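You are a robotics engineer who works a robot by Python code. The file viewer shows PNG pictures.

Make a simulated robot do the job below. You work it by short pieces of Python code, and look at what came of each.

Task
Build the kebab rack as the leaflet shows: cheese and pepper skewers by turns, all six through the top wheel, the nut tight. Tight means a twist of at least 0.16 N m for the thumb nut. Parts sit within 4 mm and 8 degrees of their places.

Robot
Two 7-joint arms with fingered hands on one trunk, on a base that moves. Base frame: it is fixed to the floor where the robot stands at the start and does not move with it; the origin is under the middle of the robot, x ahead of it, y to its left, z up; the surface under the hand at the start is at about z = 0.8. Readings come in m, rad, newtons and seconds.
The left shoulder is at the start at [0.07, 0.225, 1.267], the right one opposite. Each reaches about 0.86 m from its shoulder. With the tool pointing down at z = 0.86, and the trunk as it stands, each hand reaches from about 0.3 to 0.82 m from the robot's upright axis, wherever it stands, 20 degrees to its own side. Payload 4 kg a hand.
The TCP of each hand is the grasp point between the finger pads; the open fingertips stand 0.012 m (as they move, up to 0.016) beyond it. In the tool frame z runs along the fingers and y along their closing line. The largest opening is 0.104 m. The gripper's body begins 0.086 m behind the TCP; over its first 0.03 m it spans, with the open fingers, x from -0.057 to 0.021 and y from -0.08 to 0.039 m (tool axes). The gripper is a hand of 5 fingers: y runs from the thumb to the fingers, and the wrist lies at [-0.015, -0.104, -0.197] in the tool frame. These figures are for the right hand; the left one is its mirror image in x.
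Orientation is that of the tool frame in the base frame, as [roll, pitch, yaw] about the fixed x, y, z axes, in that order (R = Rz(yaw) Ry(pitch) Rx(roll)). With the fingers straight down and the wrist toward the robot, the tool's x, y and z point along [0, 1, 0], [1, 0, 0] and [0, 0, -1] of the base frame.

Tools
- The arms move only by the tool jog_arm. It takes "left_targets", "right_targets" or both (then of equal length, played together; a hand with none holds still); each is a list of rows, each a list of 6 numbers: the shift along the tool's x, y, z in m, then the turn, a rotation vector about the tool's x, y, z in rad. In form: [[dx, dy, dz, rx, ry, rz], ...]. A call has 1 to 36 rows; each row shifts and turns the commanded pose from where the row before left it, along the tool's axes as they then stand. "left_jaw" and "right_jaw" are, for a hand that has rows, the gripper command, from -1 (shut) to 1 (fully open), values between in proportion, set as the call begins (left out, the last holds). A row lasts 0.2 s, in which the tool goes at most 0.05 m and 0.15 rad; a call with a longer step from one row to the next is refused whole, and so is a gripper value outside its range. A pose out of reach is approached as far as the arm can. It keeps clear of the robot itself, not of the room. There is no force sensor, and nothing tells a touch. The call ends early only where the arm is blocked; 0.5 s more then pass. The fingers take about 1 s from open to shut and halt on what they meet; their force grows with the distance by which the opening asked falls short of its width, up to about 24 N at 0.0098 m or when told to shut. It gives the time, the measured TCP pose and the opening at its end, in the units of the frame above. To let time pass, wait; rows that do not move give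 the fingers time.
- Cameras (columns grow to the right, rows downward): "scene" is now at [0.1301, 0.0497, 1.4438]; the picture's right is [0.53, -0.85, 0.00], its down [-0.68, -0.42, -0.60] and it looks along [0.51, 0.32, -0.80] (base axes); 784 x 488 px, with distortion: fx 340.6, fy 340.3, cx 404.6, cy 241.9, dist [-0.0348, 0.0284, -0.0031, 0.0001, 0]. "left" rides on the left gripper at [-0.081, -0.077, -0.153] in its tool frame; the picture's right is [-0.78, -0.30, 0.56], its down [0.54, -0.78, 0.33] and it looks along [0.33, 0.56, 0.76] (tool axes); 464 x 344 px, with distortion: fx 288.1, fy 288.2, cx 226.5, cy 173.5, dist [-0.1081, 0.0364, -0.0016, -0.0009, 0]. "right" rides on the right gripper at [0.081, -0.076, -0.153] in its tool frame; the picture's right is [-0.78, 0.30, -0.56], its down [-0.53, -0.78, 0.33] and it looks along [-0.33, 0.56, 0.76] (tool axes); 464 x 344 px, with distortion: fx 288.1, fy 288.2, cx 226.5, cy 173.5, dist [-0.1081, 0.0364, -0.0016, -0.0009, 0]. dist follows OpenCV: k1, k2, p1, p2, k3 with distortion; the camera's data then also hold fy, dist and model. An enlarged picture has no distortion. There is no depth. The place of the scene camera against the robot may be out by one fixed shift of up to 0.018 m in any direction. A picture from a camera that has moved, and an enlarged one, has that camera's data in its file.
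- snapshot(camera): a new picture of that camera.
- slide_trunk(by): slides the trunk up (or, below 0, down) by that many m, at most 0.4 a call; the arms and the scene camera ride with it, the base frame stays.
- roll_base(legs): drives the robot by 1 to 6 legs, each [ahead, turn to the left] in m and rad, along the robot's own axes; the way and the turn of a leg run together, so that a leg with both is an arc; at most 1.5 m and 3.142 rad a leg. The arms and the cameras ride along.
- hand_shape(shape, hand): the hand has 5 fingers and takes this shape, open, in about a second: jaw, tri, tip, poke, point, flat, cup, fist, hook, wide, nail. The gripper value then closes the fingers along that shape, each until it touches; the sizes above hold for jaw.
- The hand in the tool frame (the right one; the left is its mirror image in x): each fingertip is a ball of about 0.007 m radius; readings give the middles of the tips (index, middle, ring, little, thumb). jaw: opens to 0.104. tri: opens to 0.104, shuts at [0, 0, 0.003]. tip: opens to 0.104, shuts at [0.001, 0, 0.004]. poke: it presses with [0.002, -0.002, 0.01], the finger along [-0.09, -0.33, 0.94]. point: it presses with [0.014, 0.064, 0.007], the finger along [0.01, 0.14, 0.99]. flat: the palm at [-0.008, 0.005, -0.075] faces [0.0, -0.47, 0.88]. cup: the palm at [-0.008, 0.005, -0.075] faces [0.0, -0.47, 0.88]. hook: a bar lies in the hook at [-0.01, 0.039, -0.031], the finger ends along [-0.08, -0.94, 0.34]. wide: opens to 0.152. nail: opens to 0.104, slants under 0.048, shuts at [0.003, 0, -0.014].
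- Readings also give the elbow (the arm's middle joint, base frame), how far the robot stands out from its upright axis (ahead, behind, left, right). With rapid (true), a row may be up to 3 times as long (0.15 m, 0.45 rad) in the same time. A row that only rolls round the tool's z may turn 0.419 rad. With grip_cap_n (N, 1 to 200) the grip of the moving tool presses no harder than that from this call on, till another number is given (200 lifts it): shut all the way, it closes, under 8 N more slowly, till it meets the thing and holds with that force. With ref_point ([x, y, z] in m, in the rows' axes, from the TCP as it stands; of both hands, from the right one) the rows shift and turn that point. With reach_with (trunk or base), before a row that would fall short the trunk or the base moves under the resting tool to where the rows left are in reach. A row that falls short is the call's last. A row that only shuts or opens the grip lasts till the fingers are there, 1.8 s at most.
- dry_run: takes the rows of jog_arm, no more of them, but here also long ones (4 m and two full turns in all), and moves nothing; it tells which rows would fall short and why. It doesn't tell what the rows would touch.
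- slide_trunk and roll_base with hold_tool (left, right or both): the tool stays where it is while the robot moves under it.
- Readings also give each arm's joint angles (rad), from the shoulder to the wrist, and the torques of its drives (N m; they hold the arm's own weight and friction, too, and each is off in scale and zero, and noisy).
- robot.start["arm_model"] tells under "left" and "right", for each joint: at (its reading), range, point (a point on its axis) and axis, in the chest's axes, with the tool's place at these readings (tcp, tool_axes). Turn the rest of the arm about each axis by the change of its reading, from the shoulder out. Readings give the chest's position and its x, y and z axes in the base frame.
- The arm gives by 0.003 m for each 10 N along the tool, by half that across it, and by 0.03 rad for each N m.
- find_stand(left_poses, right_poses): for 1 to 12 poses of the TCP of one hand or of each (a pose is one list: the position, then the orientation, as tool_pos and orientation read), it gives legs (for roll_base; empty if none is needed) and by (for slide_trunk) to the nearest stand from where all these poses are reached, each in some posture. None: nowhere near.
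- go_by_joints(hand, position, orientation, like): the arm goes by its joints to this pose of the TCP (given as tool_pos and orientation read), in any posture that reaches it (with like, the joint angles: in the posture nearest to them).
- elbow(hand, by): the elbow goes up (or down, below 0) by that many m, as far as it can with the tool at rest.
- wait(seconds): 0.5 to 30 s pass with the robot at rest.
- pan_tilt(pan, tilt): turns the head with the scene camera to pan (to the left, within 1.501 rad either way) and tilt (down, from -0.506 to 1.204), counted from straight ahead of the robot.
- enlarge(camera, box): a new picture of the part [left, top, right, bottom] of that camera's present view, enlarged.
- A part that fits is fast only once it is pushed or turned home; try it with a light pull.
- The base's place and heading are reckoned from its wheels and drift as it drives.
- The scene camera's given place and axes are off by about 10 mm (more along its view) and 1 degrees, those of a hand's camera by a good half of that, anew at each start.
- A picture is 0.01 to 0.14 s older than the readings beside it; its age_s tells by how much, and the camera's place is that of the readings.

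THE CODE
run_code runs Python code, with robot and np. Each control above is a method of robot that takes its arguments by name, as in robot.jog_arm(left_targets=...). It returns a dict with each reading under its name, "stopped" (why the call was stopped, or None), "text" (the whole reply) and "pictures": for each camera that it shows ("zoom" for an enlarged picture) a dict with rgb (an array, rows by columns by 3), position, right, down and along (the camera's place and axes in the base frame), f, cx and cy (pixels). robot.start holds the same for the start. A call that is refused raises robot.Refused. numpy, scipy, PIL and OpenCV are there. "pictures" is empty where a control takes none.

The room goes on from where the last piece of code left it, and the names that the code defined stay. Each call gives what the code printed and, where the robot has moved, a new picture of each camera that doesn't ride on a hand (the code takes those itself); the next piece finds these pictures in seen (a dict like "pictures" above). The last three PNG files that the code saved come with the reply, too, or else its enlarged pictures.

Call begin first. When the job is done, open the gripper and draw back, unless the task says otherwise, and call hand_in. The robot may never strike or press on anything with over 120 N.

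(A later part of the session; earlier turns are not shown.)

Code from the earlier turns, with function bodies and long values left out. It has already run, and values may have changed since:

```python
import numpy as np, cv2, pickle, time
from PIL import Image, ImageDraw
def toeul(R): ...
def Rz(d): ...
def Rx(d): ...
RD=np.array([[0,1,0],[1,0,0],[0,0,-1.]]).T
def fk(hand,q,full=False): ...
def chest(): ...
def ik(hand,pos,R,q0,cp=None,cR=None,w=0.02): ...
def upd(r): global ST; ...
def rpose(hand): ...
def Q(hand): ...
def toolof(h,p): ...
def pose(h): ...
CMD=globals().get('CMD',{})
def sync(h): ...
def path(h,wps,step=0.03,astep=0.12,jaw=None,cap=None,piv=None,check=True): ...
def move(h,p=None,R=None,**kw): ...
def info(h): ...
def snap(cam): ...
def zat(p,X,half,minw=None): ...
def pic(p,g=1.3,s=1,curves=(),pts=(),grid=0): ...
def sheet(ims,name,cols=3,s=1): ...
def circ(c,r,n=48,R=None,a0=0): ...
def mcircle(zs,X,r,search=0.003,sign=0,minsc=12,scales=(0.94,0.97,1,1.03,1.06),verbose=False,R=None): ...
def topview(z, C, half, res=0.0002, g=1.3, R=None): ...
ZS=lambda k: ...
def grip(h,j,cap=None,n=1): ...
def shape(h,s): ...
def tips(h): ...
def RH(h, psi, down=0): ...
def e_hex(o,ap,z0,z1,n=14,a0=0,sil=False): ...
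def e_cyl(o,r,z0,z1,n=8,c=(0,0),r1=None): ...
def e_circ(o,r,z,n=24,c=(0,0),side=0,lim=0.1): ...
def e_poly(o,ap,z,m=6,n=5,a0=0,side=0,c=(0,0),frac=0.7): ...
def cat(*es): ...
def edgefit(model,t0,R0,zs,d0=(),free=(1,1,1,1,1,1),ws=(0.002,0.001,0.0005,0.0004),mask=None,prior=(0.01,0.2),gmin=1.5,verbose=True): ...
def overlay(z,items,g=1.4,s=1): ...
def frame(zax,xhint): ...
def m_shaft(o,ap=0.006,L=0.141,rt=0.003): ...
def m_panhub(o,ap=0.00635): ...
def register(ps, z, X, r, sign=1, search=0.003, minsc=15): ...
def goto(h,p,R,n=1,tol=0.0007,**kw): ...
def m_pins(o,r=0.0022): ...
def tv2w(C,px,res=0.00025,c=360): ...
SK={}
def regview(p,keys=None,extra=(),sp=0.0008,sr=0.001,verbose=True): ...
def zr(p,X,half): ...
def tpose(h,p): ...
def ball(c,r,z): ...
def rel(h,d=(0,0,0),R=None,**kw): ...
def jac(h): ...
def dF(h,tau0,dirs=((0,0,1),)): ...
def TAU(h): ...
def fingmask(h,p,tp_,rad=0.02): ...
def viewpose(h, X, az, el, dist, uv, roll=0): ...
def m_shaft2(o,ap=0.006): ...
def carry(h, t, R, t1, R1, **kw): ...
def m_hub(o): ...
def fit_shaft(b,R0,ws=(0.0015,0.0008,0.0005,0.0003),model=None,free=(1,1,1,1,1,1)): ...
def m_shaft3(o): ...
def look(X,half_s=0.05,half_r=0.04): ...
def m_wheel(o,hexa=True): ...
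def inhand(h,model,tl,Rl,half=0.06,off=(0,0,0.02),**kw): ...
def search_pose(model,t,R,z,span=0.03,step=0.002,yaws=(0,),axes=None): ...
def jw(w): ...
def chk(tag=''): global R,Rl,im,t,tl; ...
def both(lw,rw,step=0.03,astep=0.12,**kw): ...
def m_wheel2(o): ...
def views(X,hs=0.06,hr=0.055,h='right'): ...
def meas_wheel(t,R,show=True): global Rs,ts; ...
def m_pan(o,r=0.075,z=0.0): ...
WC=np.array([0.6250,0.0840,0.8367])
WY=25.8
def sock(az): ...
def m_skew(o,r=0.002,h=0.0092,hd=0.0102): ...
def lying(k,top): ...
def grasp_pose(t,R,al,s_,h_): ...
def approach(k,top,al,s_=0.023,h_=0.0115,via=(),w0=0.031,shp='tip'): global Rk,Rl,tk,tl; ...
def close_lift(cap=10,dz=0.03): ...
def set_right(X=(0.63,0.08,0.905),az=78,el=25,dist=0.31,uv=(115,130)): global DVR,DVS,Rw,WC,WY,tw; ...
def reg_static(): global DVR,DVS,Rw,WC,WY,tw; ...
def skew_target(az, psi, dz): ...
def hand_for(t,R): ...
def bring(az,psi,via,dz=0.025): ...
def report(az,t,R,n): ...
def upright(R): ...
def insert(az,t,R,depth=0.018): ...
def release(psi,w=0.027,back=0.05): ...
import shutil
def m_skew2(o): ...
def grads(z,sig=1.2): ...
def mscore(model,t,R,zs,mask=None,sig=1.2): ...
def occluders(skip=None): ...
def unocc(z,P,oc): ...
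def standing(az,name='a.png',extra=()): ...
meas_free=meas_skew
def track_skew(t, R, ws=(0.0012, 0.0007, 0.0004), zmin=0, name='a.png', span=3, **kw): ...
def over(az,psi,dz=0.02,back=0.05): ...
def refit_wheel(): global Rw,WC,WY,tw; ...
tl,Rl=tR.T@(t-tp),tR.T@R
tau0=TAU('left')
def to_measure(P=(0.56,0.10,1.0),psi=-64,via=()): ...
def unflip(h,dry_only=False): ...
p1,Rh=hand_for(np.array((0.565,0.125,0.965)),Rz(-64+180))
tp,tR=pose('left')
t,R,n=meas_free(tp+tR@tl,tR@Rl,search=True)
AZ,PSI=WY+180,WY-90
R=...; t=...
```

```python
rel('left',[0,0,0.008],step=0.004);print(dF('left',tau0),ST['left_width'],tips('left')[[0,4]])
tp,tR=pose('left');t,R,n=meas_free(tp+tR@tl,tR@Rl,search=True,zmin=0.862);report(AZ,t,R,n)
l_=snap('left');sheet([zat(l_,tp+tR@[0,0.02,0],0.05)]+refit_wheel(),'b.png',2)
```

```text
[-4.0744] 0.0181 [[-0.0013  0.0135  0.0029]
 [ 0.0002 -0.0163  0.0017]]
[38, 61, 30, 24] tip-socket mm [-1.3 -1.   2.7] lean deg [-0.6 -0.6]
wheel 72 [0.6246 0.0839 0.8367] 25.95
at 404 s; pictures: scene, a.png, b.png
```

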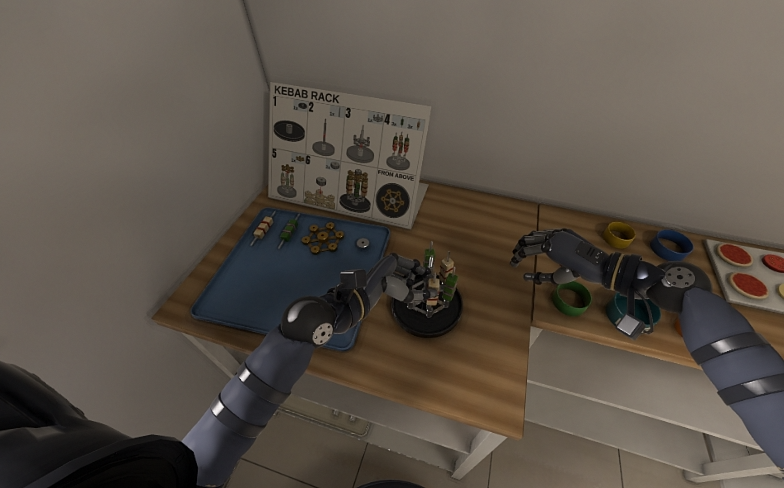

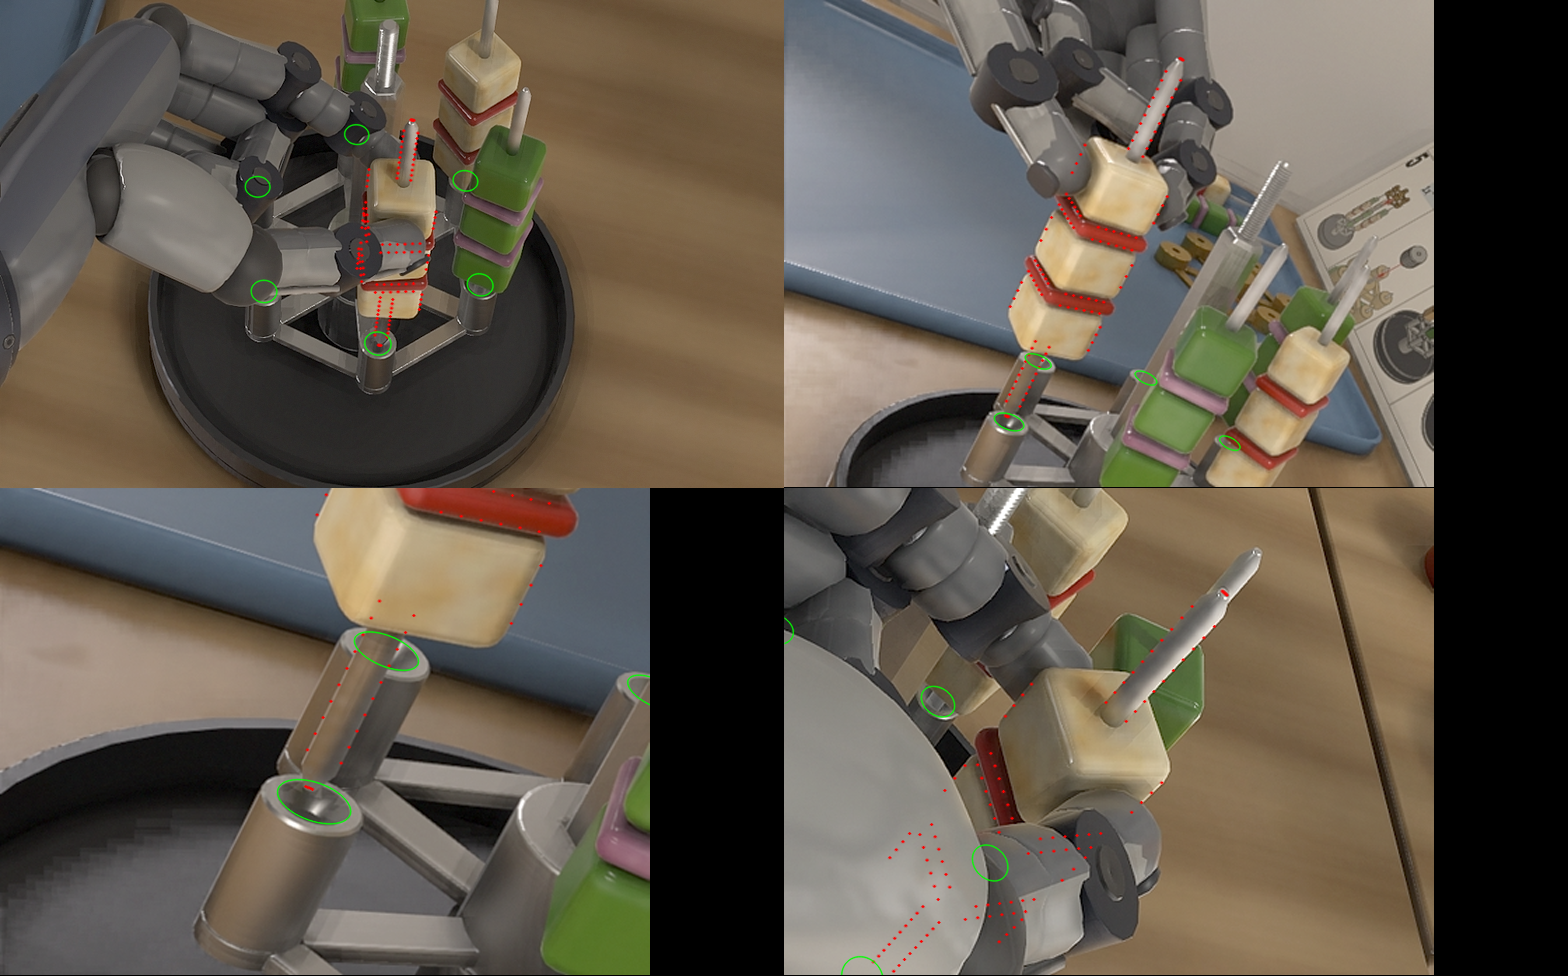

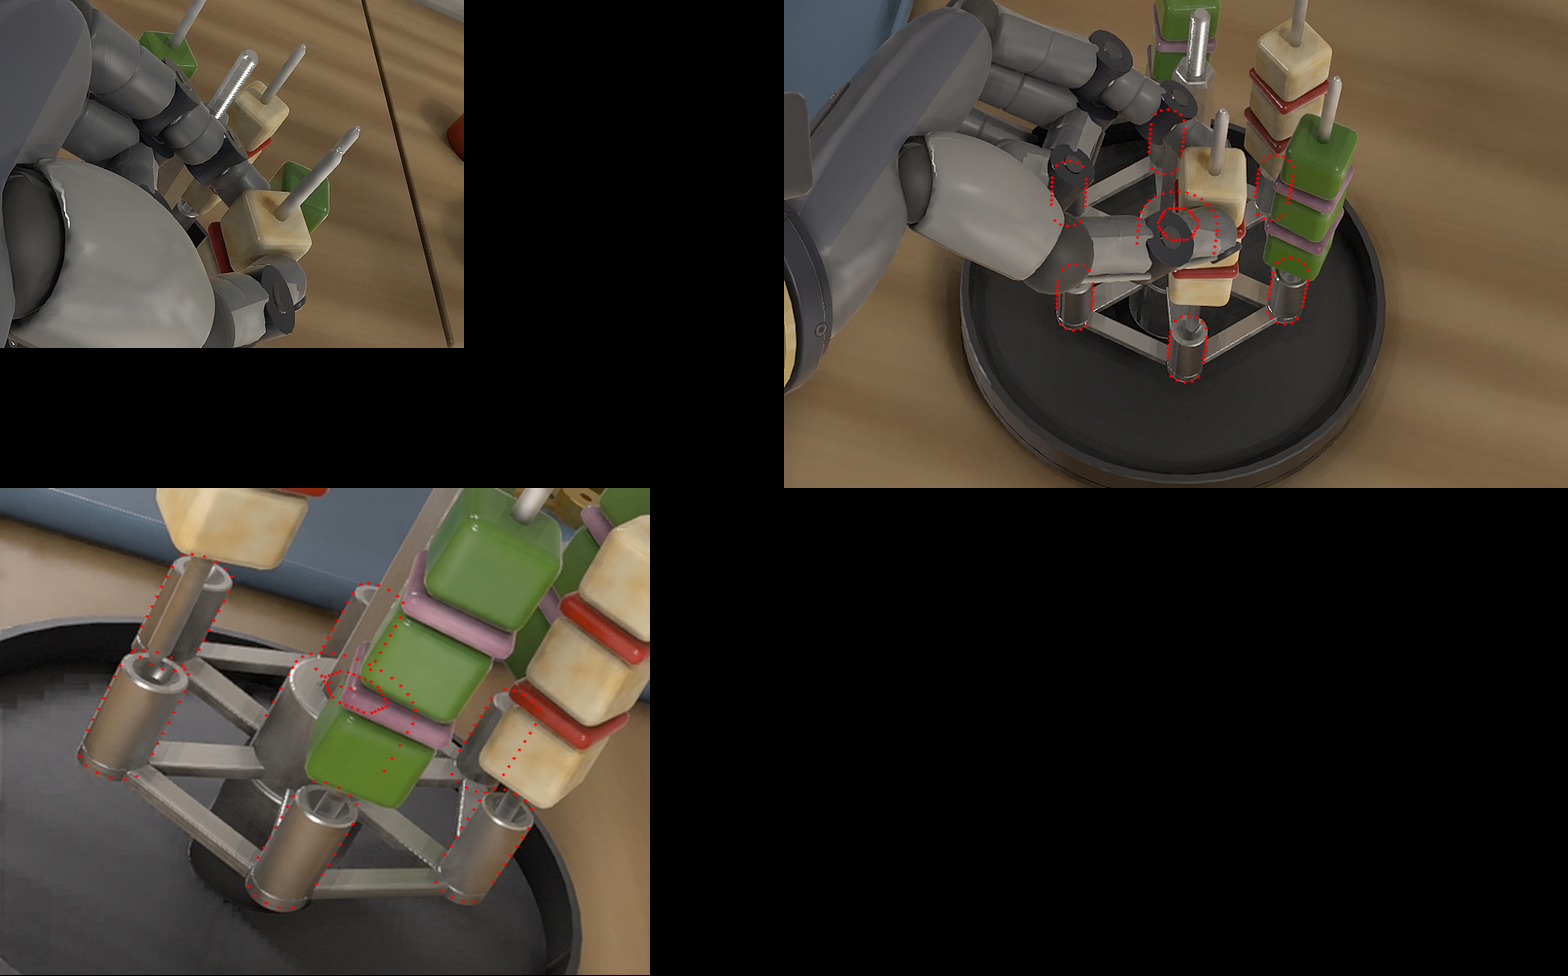

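```python
X=np.array([0.615,0.088,0.955]);s,r_,za,zb=views(X,0.03,0.025);l_=snap('left');zc=zat(l_,X,0.025)
tp,tR=toolof('left',l_)
hexs=[np.r_[circ(np.r_[WC[:2],z_],0.00693,6,a0=np.radians(WY-30))] for z_ in (0.947,0.937)]
Image.fromarray(pic(za,curves=hexs,grid=50)).save('a.png');sheet([pic(zb,s=1.6,curves=hexs,grid=50),pic(zc,s=1.6,curves=hexs,grid=50)],'b.png')
```

```text
at 404 s; pictures: a.png, b.png
```

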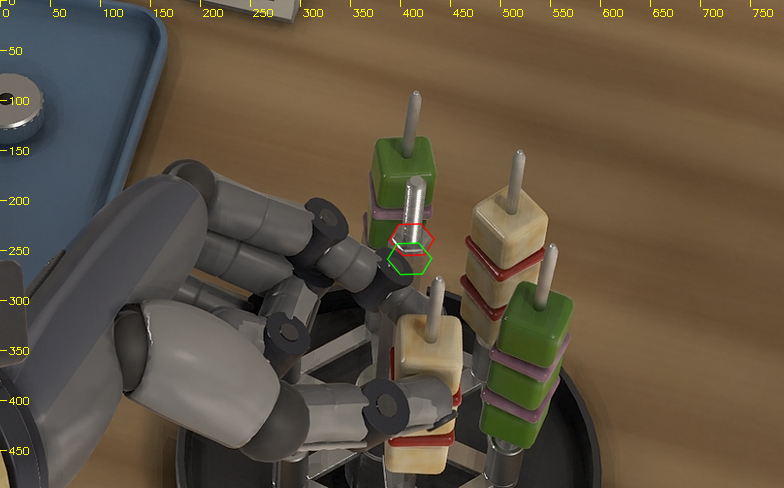

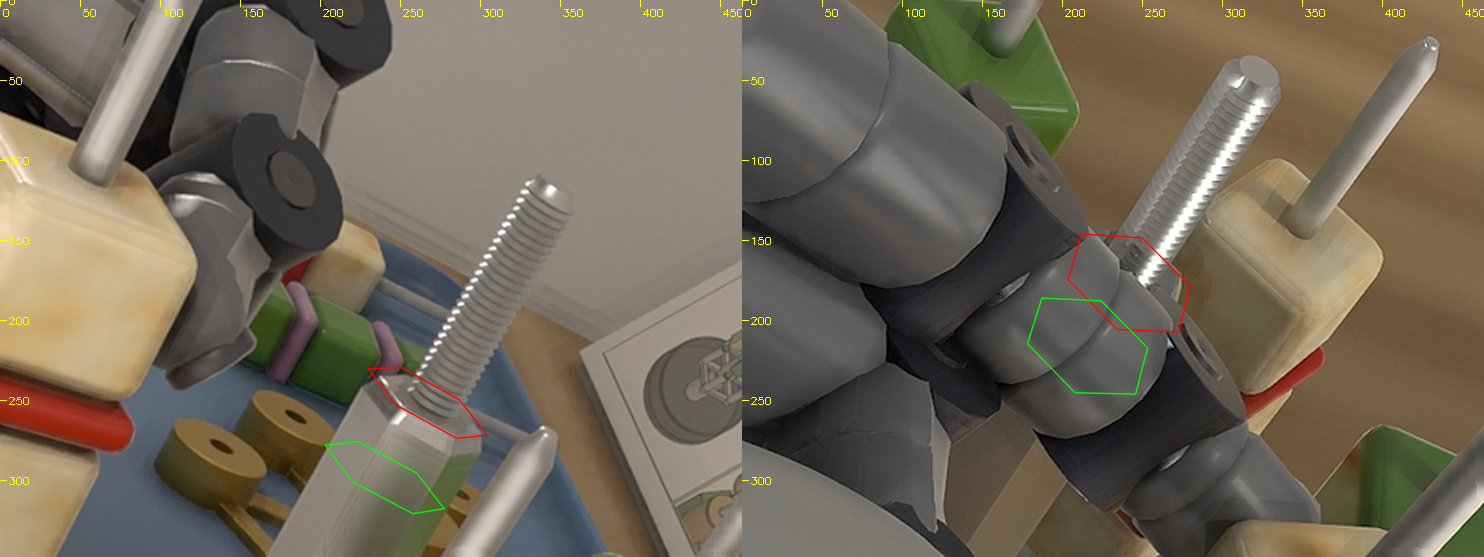

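```python
def insert2(az,t,R,depth=0.0195,meas=None,nmin=110):
    def ms(t,R):
        t2,R2,n=meas_free(t,R,search=True,zmin=0.862) if meas is None else meas(t,R)
        report(az,t2,R2,n);return t2,R2,sum(n)
    for i in range(6):
        e=t-R[:,2]*0.063-sock(az)
        if np.linalg.norm(e[:2])<0.0008 and e[2]<0.0035: break
        d=np.r_[-e[:2]*0.7,max(0.0022-e[2],-0.010)];rel('left',d,step=0.004);t,R,n=ms(t+d,R)
    tau0=TAU('left')
    for i in range(10):
        d_=sock(az)[2]-(t[2]-0.063)
        if d_>depth-0.001: break
        e=(t+R[:,2]*0.023-sock(az))[:2] if d_>0.004 else (t-R[:,2]*0.063-sock(az))[:2]
        d=np.r_[-np.clip(e,-0.001,0.001)*0.5,-min(0.002 if d_<0.004 else 0.004,depth-d_)];rel('left',d);f=dF('left',tau0)[0];print('f %.1f'%f,end=' ')
        t,R,n=ms(t+d,R)
        if f>2.5 or np.linalg.norm(R[:2,2])>0.06: print('resistance');break
    return t,R
t,R=insert2(AZ,t,R)
```

```text
[36, 57, 22, 25] tip-socket mm [-0.2 -0.7  2.7] lean deg [-0.6 -0.5]
f 0.2 [45, 60, 22, 24] tip-socket mm [-0.2  0.7  0.5] lean deg [-0.6 -0.6]
f -0.3 [39, 48, 28, 24] tip-socket mm [ 0.2 -0.4 -3.1] lean deg [-0.6 -0.6]
f 0.1 [45, 60, 27, 28] tip-socket mm [ 0.6 -0.  -3.8] lean deg [-0.6 -0.6]
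f -0.0 [43, 60, 32, 24] tip-socket mm [-0.2  0.4 -5.9] lean deg [-0.6 -0.6]
f -0.0 [41, 43, 28, 31] tip-socket mm [ 0.2  0.2 -9.5] lean deg [-0.6 -0.6]
f -0.0 [29, 42, 16, 32] tip-socket mm [  0.5   7.7 -12.6] lean deg [-1.  -5.8]
resistance
at 407 s; pictures: scene, a.png
```

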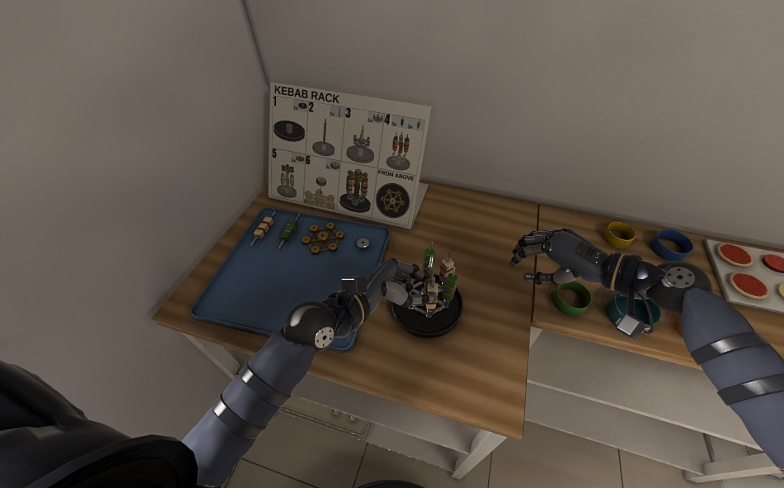

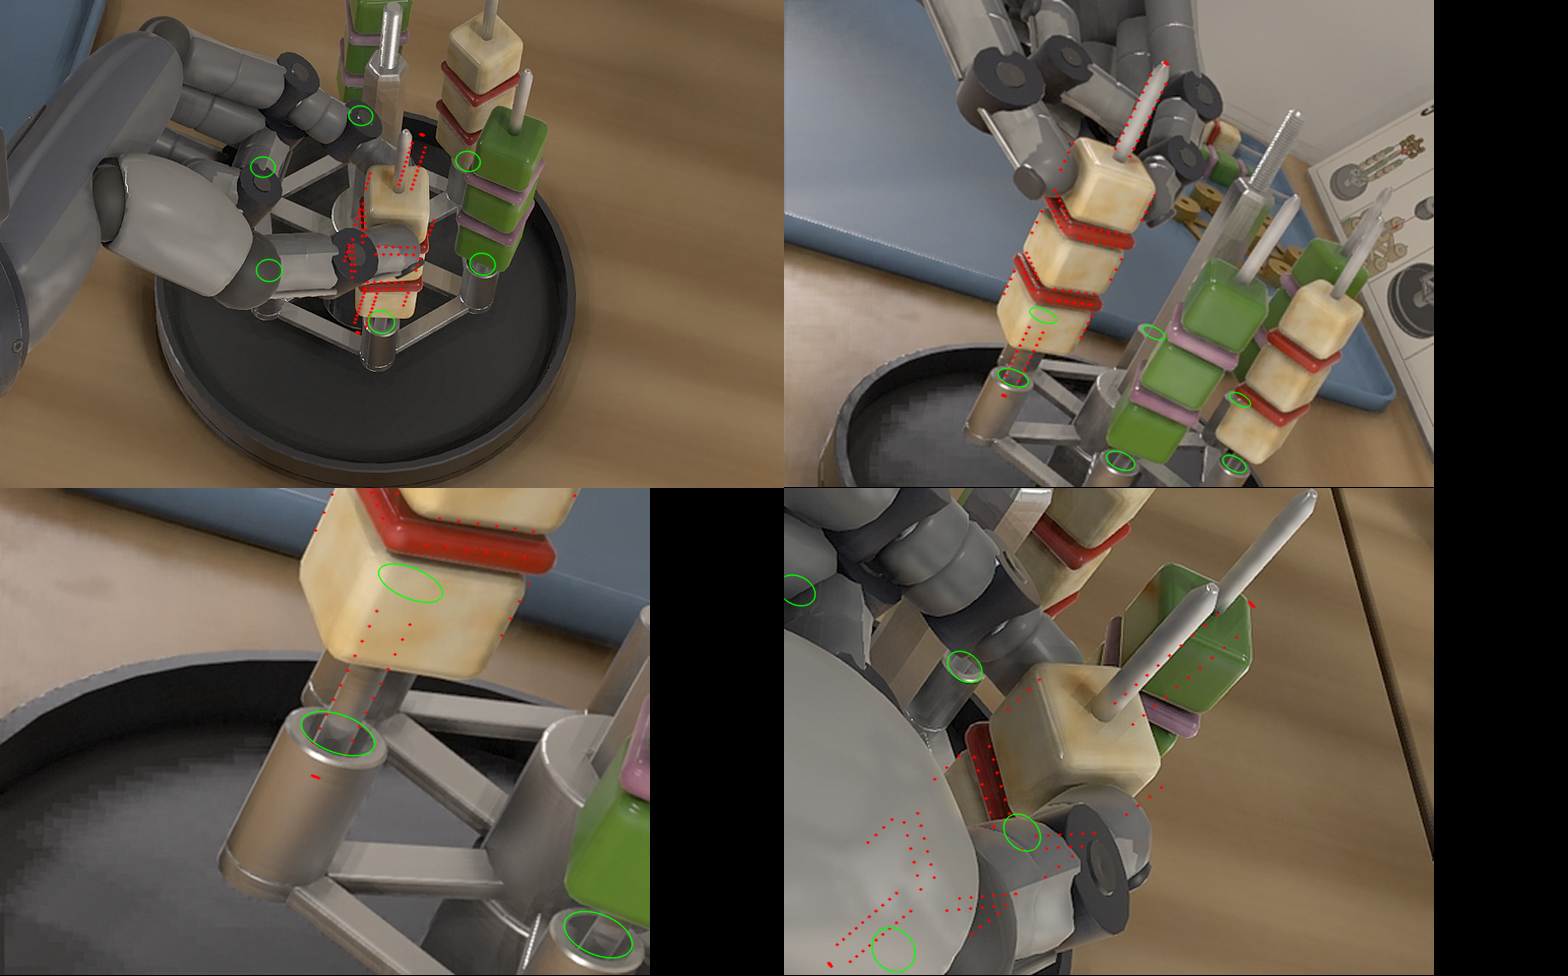

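```python
tau0=TAU('left')
for i in range(2): rel('left',[0,0,-0.003]);print(dF('left',tau0))
release(PSI);refit_wheel();standing(AZ,'a.png')
for k in ['g3','c3']:
    s=snap('scene');regview(s,['tb0','tb4','tb5'],verbose=False);t0,R0=lying(k,1);z=zr(s,t0,0.06)
    t,R,_=edgefit(m_skew,t0,R0,[z],free=(0,1,1,1,0,0),ws=(0.002,0.001,0.0005,0.0003));print(k,t,R[:,2]);SK[k]=(t,R)
    for al in (0,10,20):
        for s_ in (0.023,):
            tg,Rg,G=grasp_pose(*lying(k,1),al,s_,0.012)
            for dz in (0,-0.1,-0.2):
                q,e1,e2,P=ik('left',tg,Rg,np.array([0.9,0.2,-0.5,0.8,0.3,-1.0,2.2]),cp=chest()[0]+[0,0,dz]);print(k,al,dz,q.round(2),round(e1,4),round(e2,3),P[3])
```

```text
[0.1566]
[0.2174]
wheel 84 [0.6247 0.084  0.8367] 25.94
az 206 144 tip-socket [ -0.3   0.4 -20.9] top off [-2.1 -1.6] roll -1.7
edgefit [('scene', 44, 39, 0.09)]
g3 [0.6809 0.4824 0.8127] [0.9811 0.1935 0.    ]
g3 0 0 [ 0.88  0.54 -0.67  0.62  0.2  -1.45  1.77] 0.0 0.0 [0.4123 0.3335 1.0942]
g3 0 -0.1 [ 0.91  0.68 -0.65  0.94  0.27 -1.73  1.72] 0.0 0.0 [0.3983 0.3715 1.0166]
g3 0 -0.2 [ 1.04  0.74 -0.66  1.07  0.29 -1.92  1.64] 0.0 0.0 [0.4045 0.3881 0.9529]
g3 10 0 [ 1.09  0.37 -0.66  0.12  0.13 -1.31  1.6 ] 0.0024 0.049 [0.4634 0.2838 1.1378]
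g3 10 -0.1 [ 1.07  0.56 -0.7   0.61  0.22 -1.72  1.55] 0.0 0.0 [0.4379 0.3378 1.0413]
g3 10 -0.2 [ 1.17  0.64 -0.71  0.8   0.25 -1.94  1.48] 0.0 0.0 [0.4365 0.3605 0.9744]
g3 20 0 [ 1.1   0.37 -0.65  0.13  0.11 -1.33  1.52] 0.0084 0.177 [0.464  0.2828 1.1384]
g3 20 -0.1 [ 1.26  0.38 -0.69  0.12  0.1  -1.56  1.4 ] 0.0026 0.058 [0.4799 0.2861 1.0866]
g3 20 -0.2 [ 1.38  0.43 -0.75  0.25  0.12 -1.8   1.3 ] 0.0 0.0 [0.4814 0.3014 1.0234]
edgefit [('scene', 69, 59, 0.06)]
c3 [0.6624 0.5491 0.8127] [0.9868 0.1621 0.    ]
c3 0 0 [ 0.89  0.61 -0.64  0.52  0.23 -1.31  1.64] 0.0 0.0 [0.4047 0.3541 1.1047]
c3 0 -0.1 [ 0.9   0.77 -0.63  0.88  0.3  -1.6   1.6 ] 0.0 0.0 [0.3811 0.3953 1.0257]
c3 0 -0.2 [ 1.02  0.84 -0.62  1.01  0.32 -1.8   1.52] 0.0 0.0 [0.3833 0.4121 0.9607]
c3 10 0 [ 1.07  0.48 -0.61  0.12  0.11 -1.2   1.5 ] 0.0037 0.074 [0.449  0.3156 1.1377]
c3 10 -0.1 [ 1.08  0.63 -0.68  0.52  0.22 -1.59  1.43] 0.0 0.0 [0.4279 0.3591 1.0509]
c3 10 -0.2 [ 1.17  0.72 -0.69  0.73  0.25 -1.82  1.36] 0.0 0.0 [0.4209 0.3835 0.9815]
c3 20 0 [ 1.07  0.47 -0.65  0.12  0.12 -1.22  1.43] 0.0099 0.198 [0.4503 0.3129 1.1377]
c3 20 -0.1 [ 1.25  0.48 -0.68  0.12  0.1  -1.46  1.3 ] 0.0036 0.078 [0.4664 0.3173 1.0865]
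c3 20 -0.2 [ 1.42  0.5  -0.73  0.12  0.08 -1.64  1.19] 0.0007 0.016 [0.4743 0.3204 1.0368]
at 413 s; pictures: scene, a.png
```

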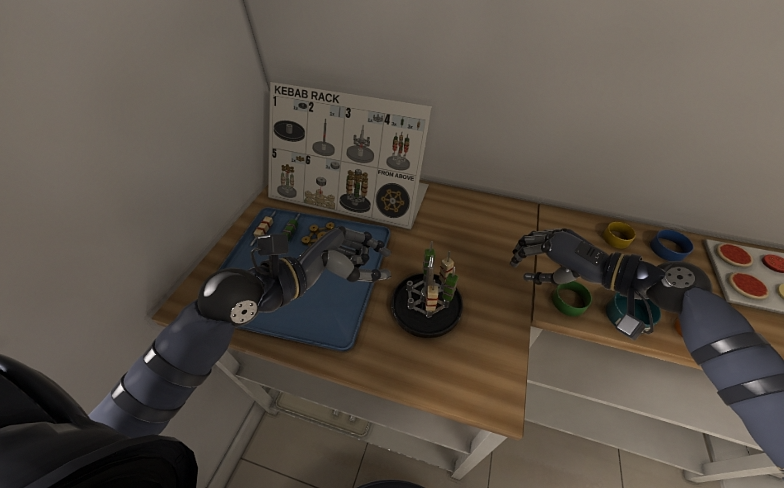

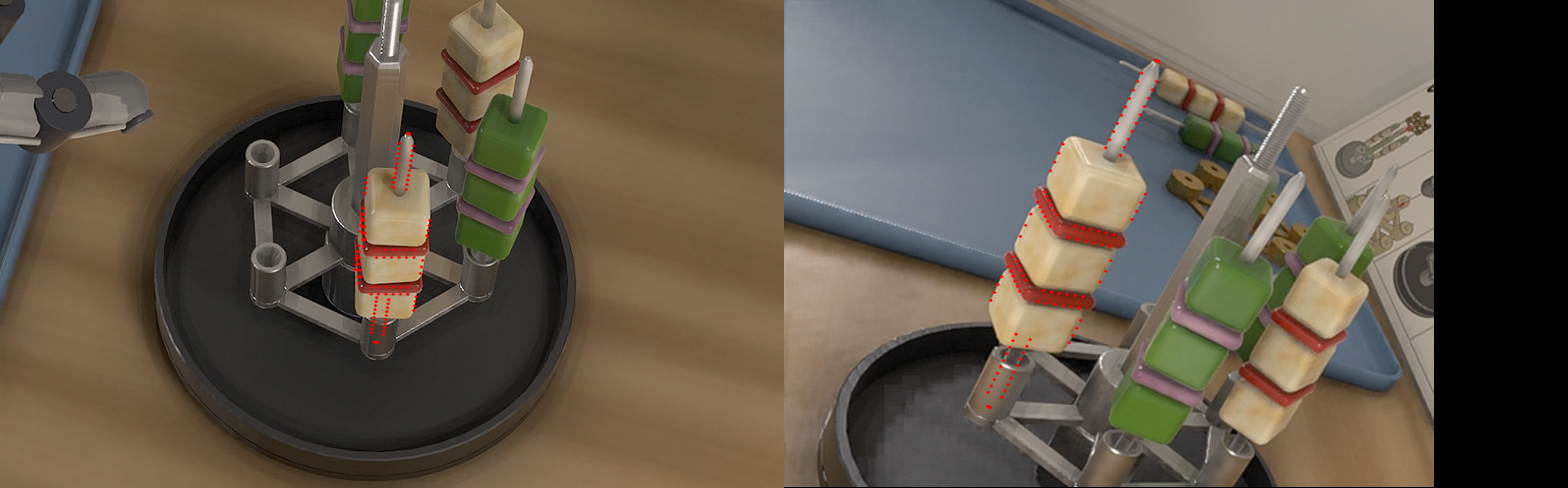

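```python
approach('c3',1,0,s_=0.0,h_=0.012,w0=0.029,via=[([0.58,0.22,1.03],RH('left',-64,55)),([0.59,0.32,1.0],Rz(-10)@RD),([0.62,0.44,0.95],Rz(60)@RD)])
```

```text
hover 0.6 27 [-0.8  0.5  0. ]
down f -0.3 27 tips in skewer frame [[1.7, -20.1, -2.1], [3.7, 23.2, -0.8]]
left pos [0.66   0.5492 0.8186] err mm [-1.49 -0.91  0.49] deg [-0.07  0.3  -0.05] w 0.0303 elbow [0.3716, 0.3549, 1.0662] q [ 0.69  0.59 -0.26  0.77 -0.02 -1.43  1.56] chest [0.1096, -0.0501, 1.2664] out [0.637, 0.27, 0.647, 0.458]
at 423 s; pictures: scene, a.png
```

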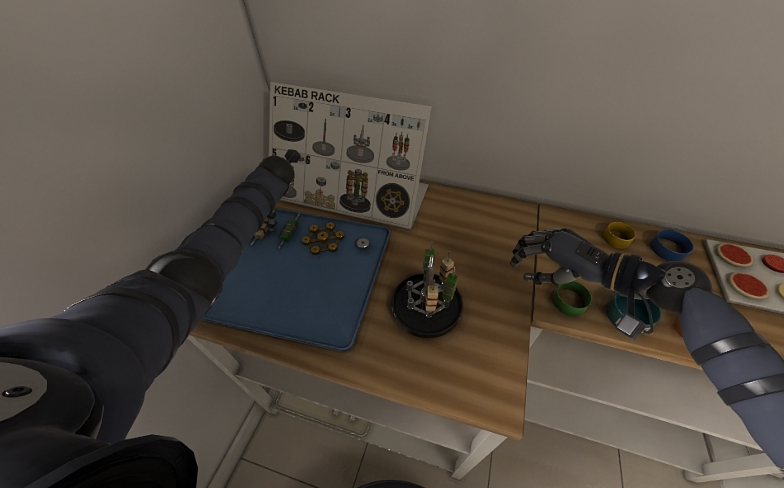

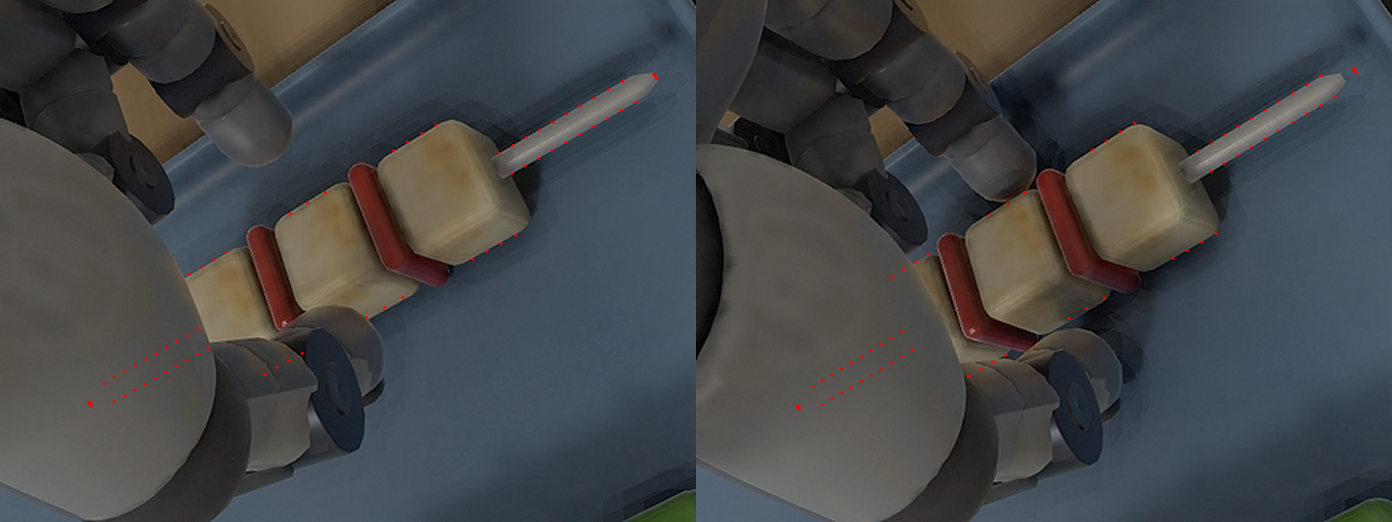

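```python
def relocate(k,xy=(0.54,0.335),azs=20):
    zg=pose('left')[0][2]-0.001;rel('left',[0,0,-0.001]);close_lift();shutil.copy('a.png','c.png')
    if ST['left_width']<0.012: raise RuntimeError('empty')
    Rp=Rz(azs+90)@RD;sync('left')
    path('left',[(CMD['left'][0]+[-0.02,-0.01,0.02],None),([xy[0],xy[1],zg+0.05],Rp)],step=0.025)
    goto('left',[xy[0],xy[1],zg+0.008],Rp,step=0.012,n=0);sync('left');tau0=TAU('left')
    move('left',[xy[0],xy[1],zg+0.002],Rp,step=0.003,check=False)
    for i in range(3):
        f=dF('left',tau0)[0];print('f',round(f,1))
        if f>1.0: break
        rel('left',[0,0,-0.001])
    tp,tR=pose('left');t,R=tp+tR@tl,tR@Rl;grip('left',jw(0.031),cap=200,n=2);rel('left',[0,0,0.07],step=0.015)
    path('left',[([0.56,0.38,0.98],Rz(30)@RD)])
    s=snap('scene');regview(s,['tb0','tb4','tb5','nut'],verbose=False);SK[k]=(t,R);t0,R0=lying(k,1);z=zr(s,t0,0.06)
    best=max(((mscore(m_skew,t0+R0[:,1]*dy*0.001+R0[:,2]*dz*0.001,R0@Rx(a),[z]),dy,dz,a) for dy in np.arange(-4,4.1,1) for dz in (-3,-1.5,0,1.5,3) for a in np.arange(-6,6.1,1)));print(best)
    t,R,_=edgefit(m_skew,t0+R0[:,1]*best[1]*0.001+R0[:,2]*best[2]*0.001,R0@Rx(best[3]),[z],free=(0,1,1,1,0,0),ws=(0.001,0.0006,0.0004));print(t,R[:,2]);SK[k]=(t,R)
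    Image.fromarray(overlay(z,[(m_skew,t,R)])).save('a.png')
relocate('c3')
```

```text
width 0.0182 0.0191 [[-1.4, 14.7, 3.5], [-0.3, -15.9, 2.0]]
f -0.5
f 1.0
f 1.0
(np.float64(64.39621892967048), np.float64(2.0), -1.5, np.float64(-1.0))
edgefit [('scene', 71, 50, 0.1)]
[0.5417 0.3337 0.8127] [0.946  0.3241 0.    ]
at 439 s; pictures: scene, c.png, a.png
```

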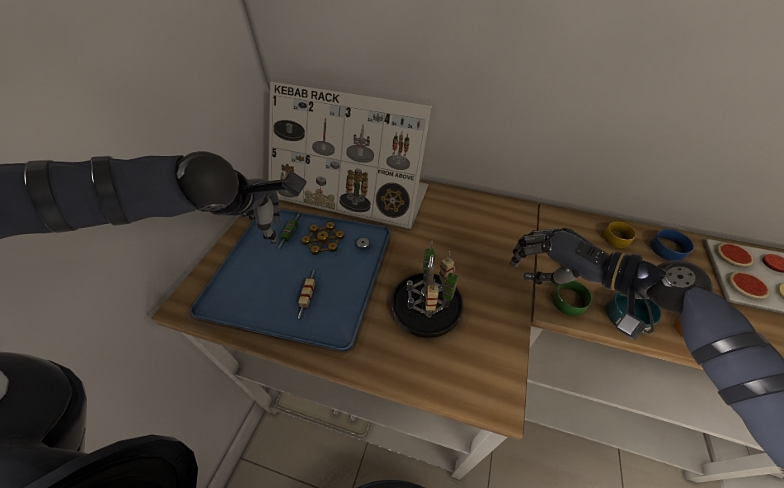

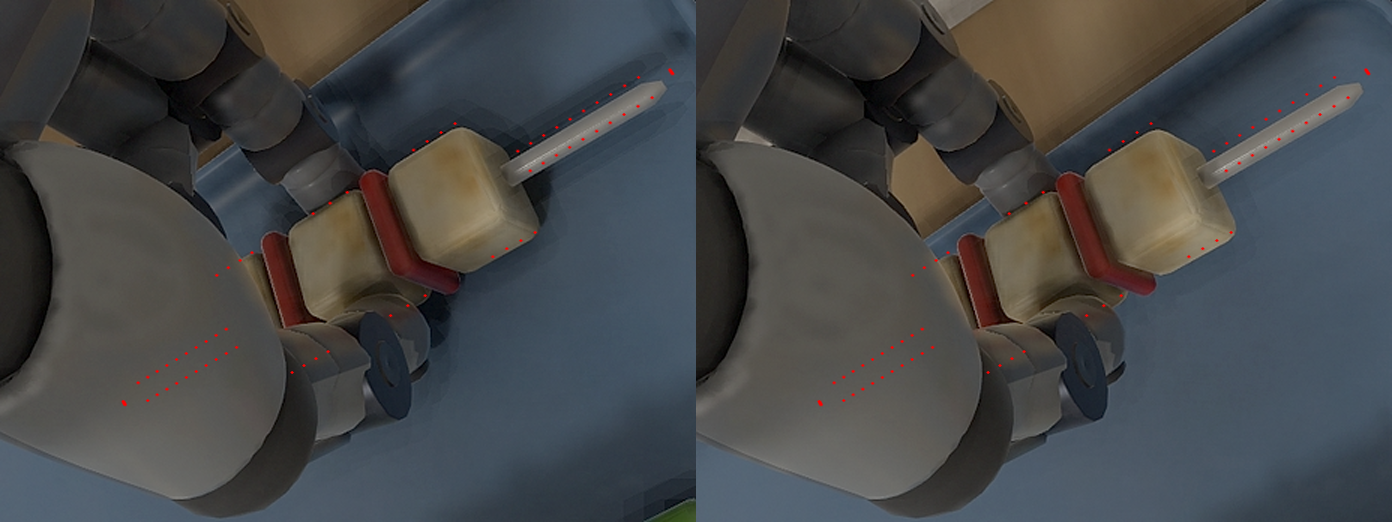

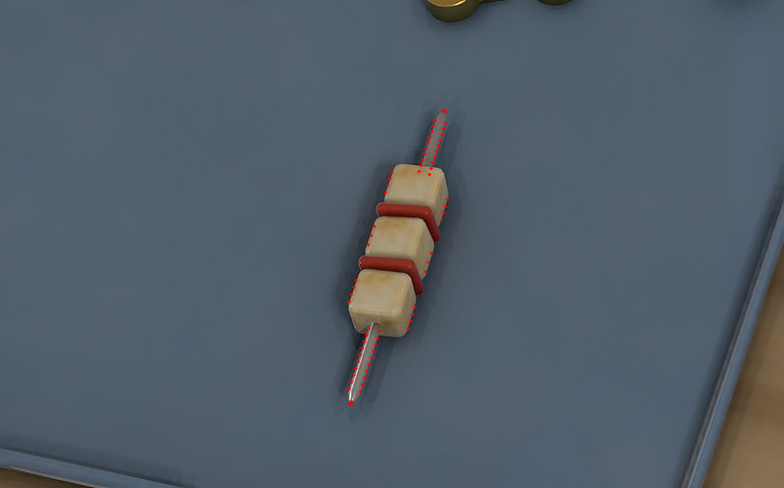

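```python
import inspect
print(SK)
print(pose('left'))
```

```text
{'g1': (array([0.5119, 0.3482, 0.8127]), array([[ 0.    ,  0.1987,  0.9801],
       [ 0.    , -0.9801,  0.1987],
       [ 1.    ,  0.    ,  0.    ]])), 'g2': (array([0.53  , 0.3074, 0.8127]), array([[ 0.    ,  0.213 ,  0.9771],
       [ 0.    , -0.9771,  0.213 ],
       [ 1.    ,  0.    ,  0.    ]])), 'c1': (array([0.5326, 0.2457, 0.8127]), array([[ 0.    ,  0.2003,  0.9797],
       [ 0.    , -0.9797,  0.2003],
       [ 1.    ,  0.    ,  0.    ]])), 'c3': (array([0.5417, 0.3337, 0.8127]), array([[ 0.    ,  0.3241,  0.946 ],
       [ 0.    , -0.946 ,  0.3241],
       [ 1.    ,  0.    ,  0.    ]])), 'g3': (array([0.6809, 0.4824, 0.8127]), array([[ 0.    ,  0.1935,  0.9811],
       [ 0.    , -0.9811,  0.1935],
       [ 1.    ,  0.    ,  0.    ]])), 'c2': (array([0.6727, 0.2561, 0.8127]), array([[ 0.    , -0.1797, -0.9837],
       [ 0.    ,  0.9837, -0.1797],
       [ 1.    ,  0.    ,  0.    ]]))}
(array([0.5593, 0.3793, 0.9801]), array([[-0.4958,  0.8684,  0.0027],
       [ 0.8684,  0.4958,  0.0033],
       [ 0.0015,  0.004 , -1.    ]]))
at 439 s; pictures: none, as the robot has not moved
```

```python
approach('c3',-1,25,via=[([0.55,0.31,0.97],Rz(-40)@RD)])
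```

```text
hover 0.64 24 [ 3.1 -0.6  0. ]
down f 0.5 27 tips in skewer frame [[2.7, -20.4, 24.6], [5.4, 25.9, 24.1]]
left pos [0.5199 0.3258 0.8199] err mm [-1.93  1.15  2.63] deg [-0.1   0.36  0.26] w 0.0317 elbow [0.2176, 0.498, 1.2173] q [ 0.61  1.44 -1.43  1.82  2.22 -0.17 -1.83] chest [0.1107, -0.0523, 1.2694] out [0.637, 0.27, 0.613, 0.457]
at 446 s; pictures: scene, a.png
```

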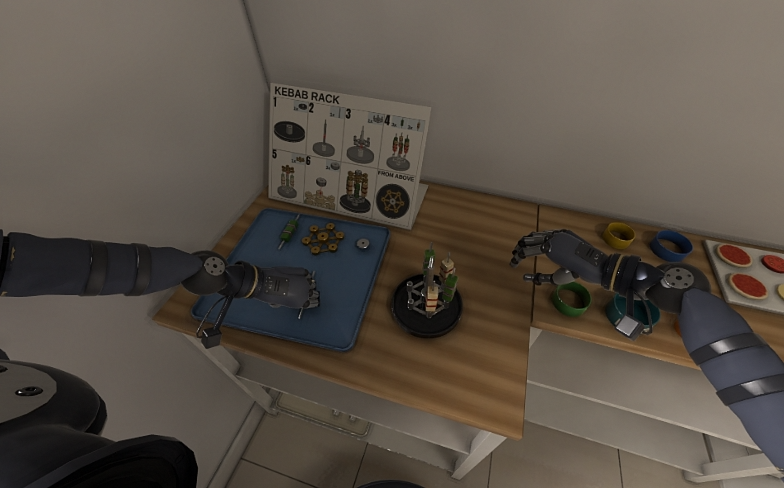

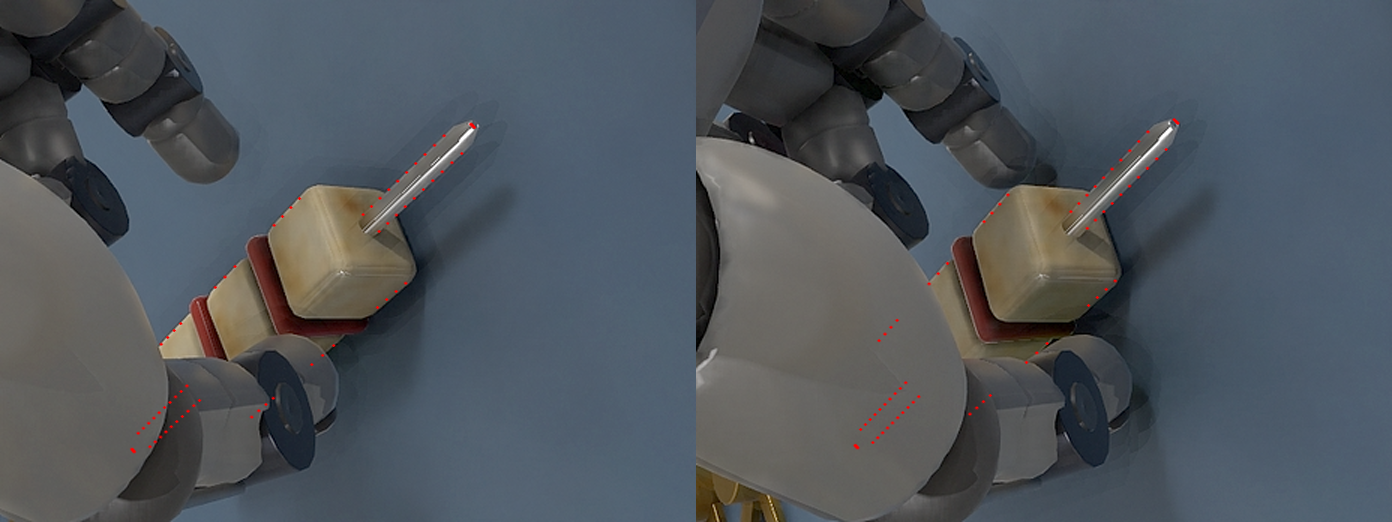

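```python
tau0=TAU('left');rel('left',[0,0,-0.0015]);print(dF('left',tau0));info('left');close_lift()
```

```text
[0.3728]
left pos [0.52   0.325  0.8162] err mm [-1.91  0.28  0.39] deg [-0.18  0.28  0.21] w 0.0317 elbow [0.2185, 0.4974, 1.2155] q [ 0.6   1.44 -1.42  1.82  2.22 -0.17 -1.84] chest [0.1106, -0.0523, 1.2694] out [0.637, 0.27, 0.613, 0.457]
width 0.0136 0.0141 [[-0.3, 15.5, 4.0], [0.1, -14.9, 2.4]]
at 450 s; pictures: scene, a.png
```

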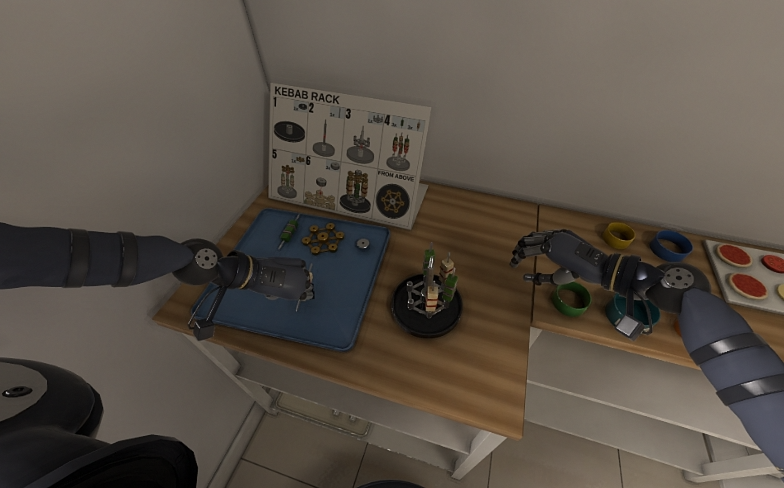

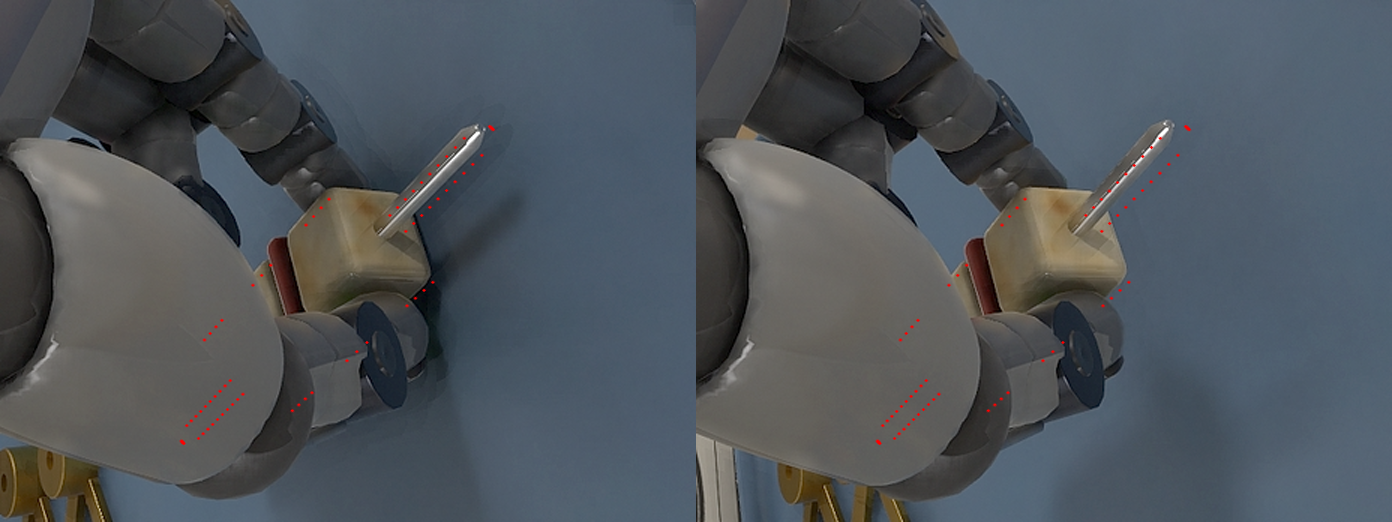

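```python
t,R=to_measure((0.565,0.145,0.97),psi=-64,via=[([0.56,0.26,0.98],RH('left',-85,55))])
```

```text
left pos [0.5617 0.1544 0.9955] err mm [ 1.38  3.68 -0.38] deg [0.1  0.1  0.26] w 0.0141 elbow [0.2046, 0.4955, 1.1884] q [ 0.15  1.37 -0.86  2.28 -0.6  -0.48  3.01] chest [0.1108, -0.0516, 1.2654] out [0.637, 0.27, 0.618, 0.459]
[55, 69, 26] [0.5617 0.1502 0.9721] [0.7 1. ]
at 456 s; pictures: scene, a.png
```

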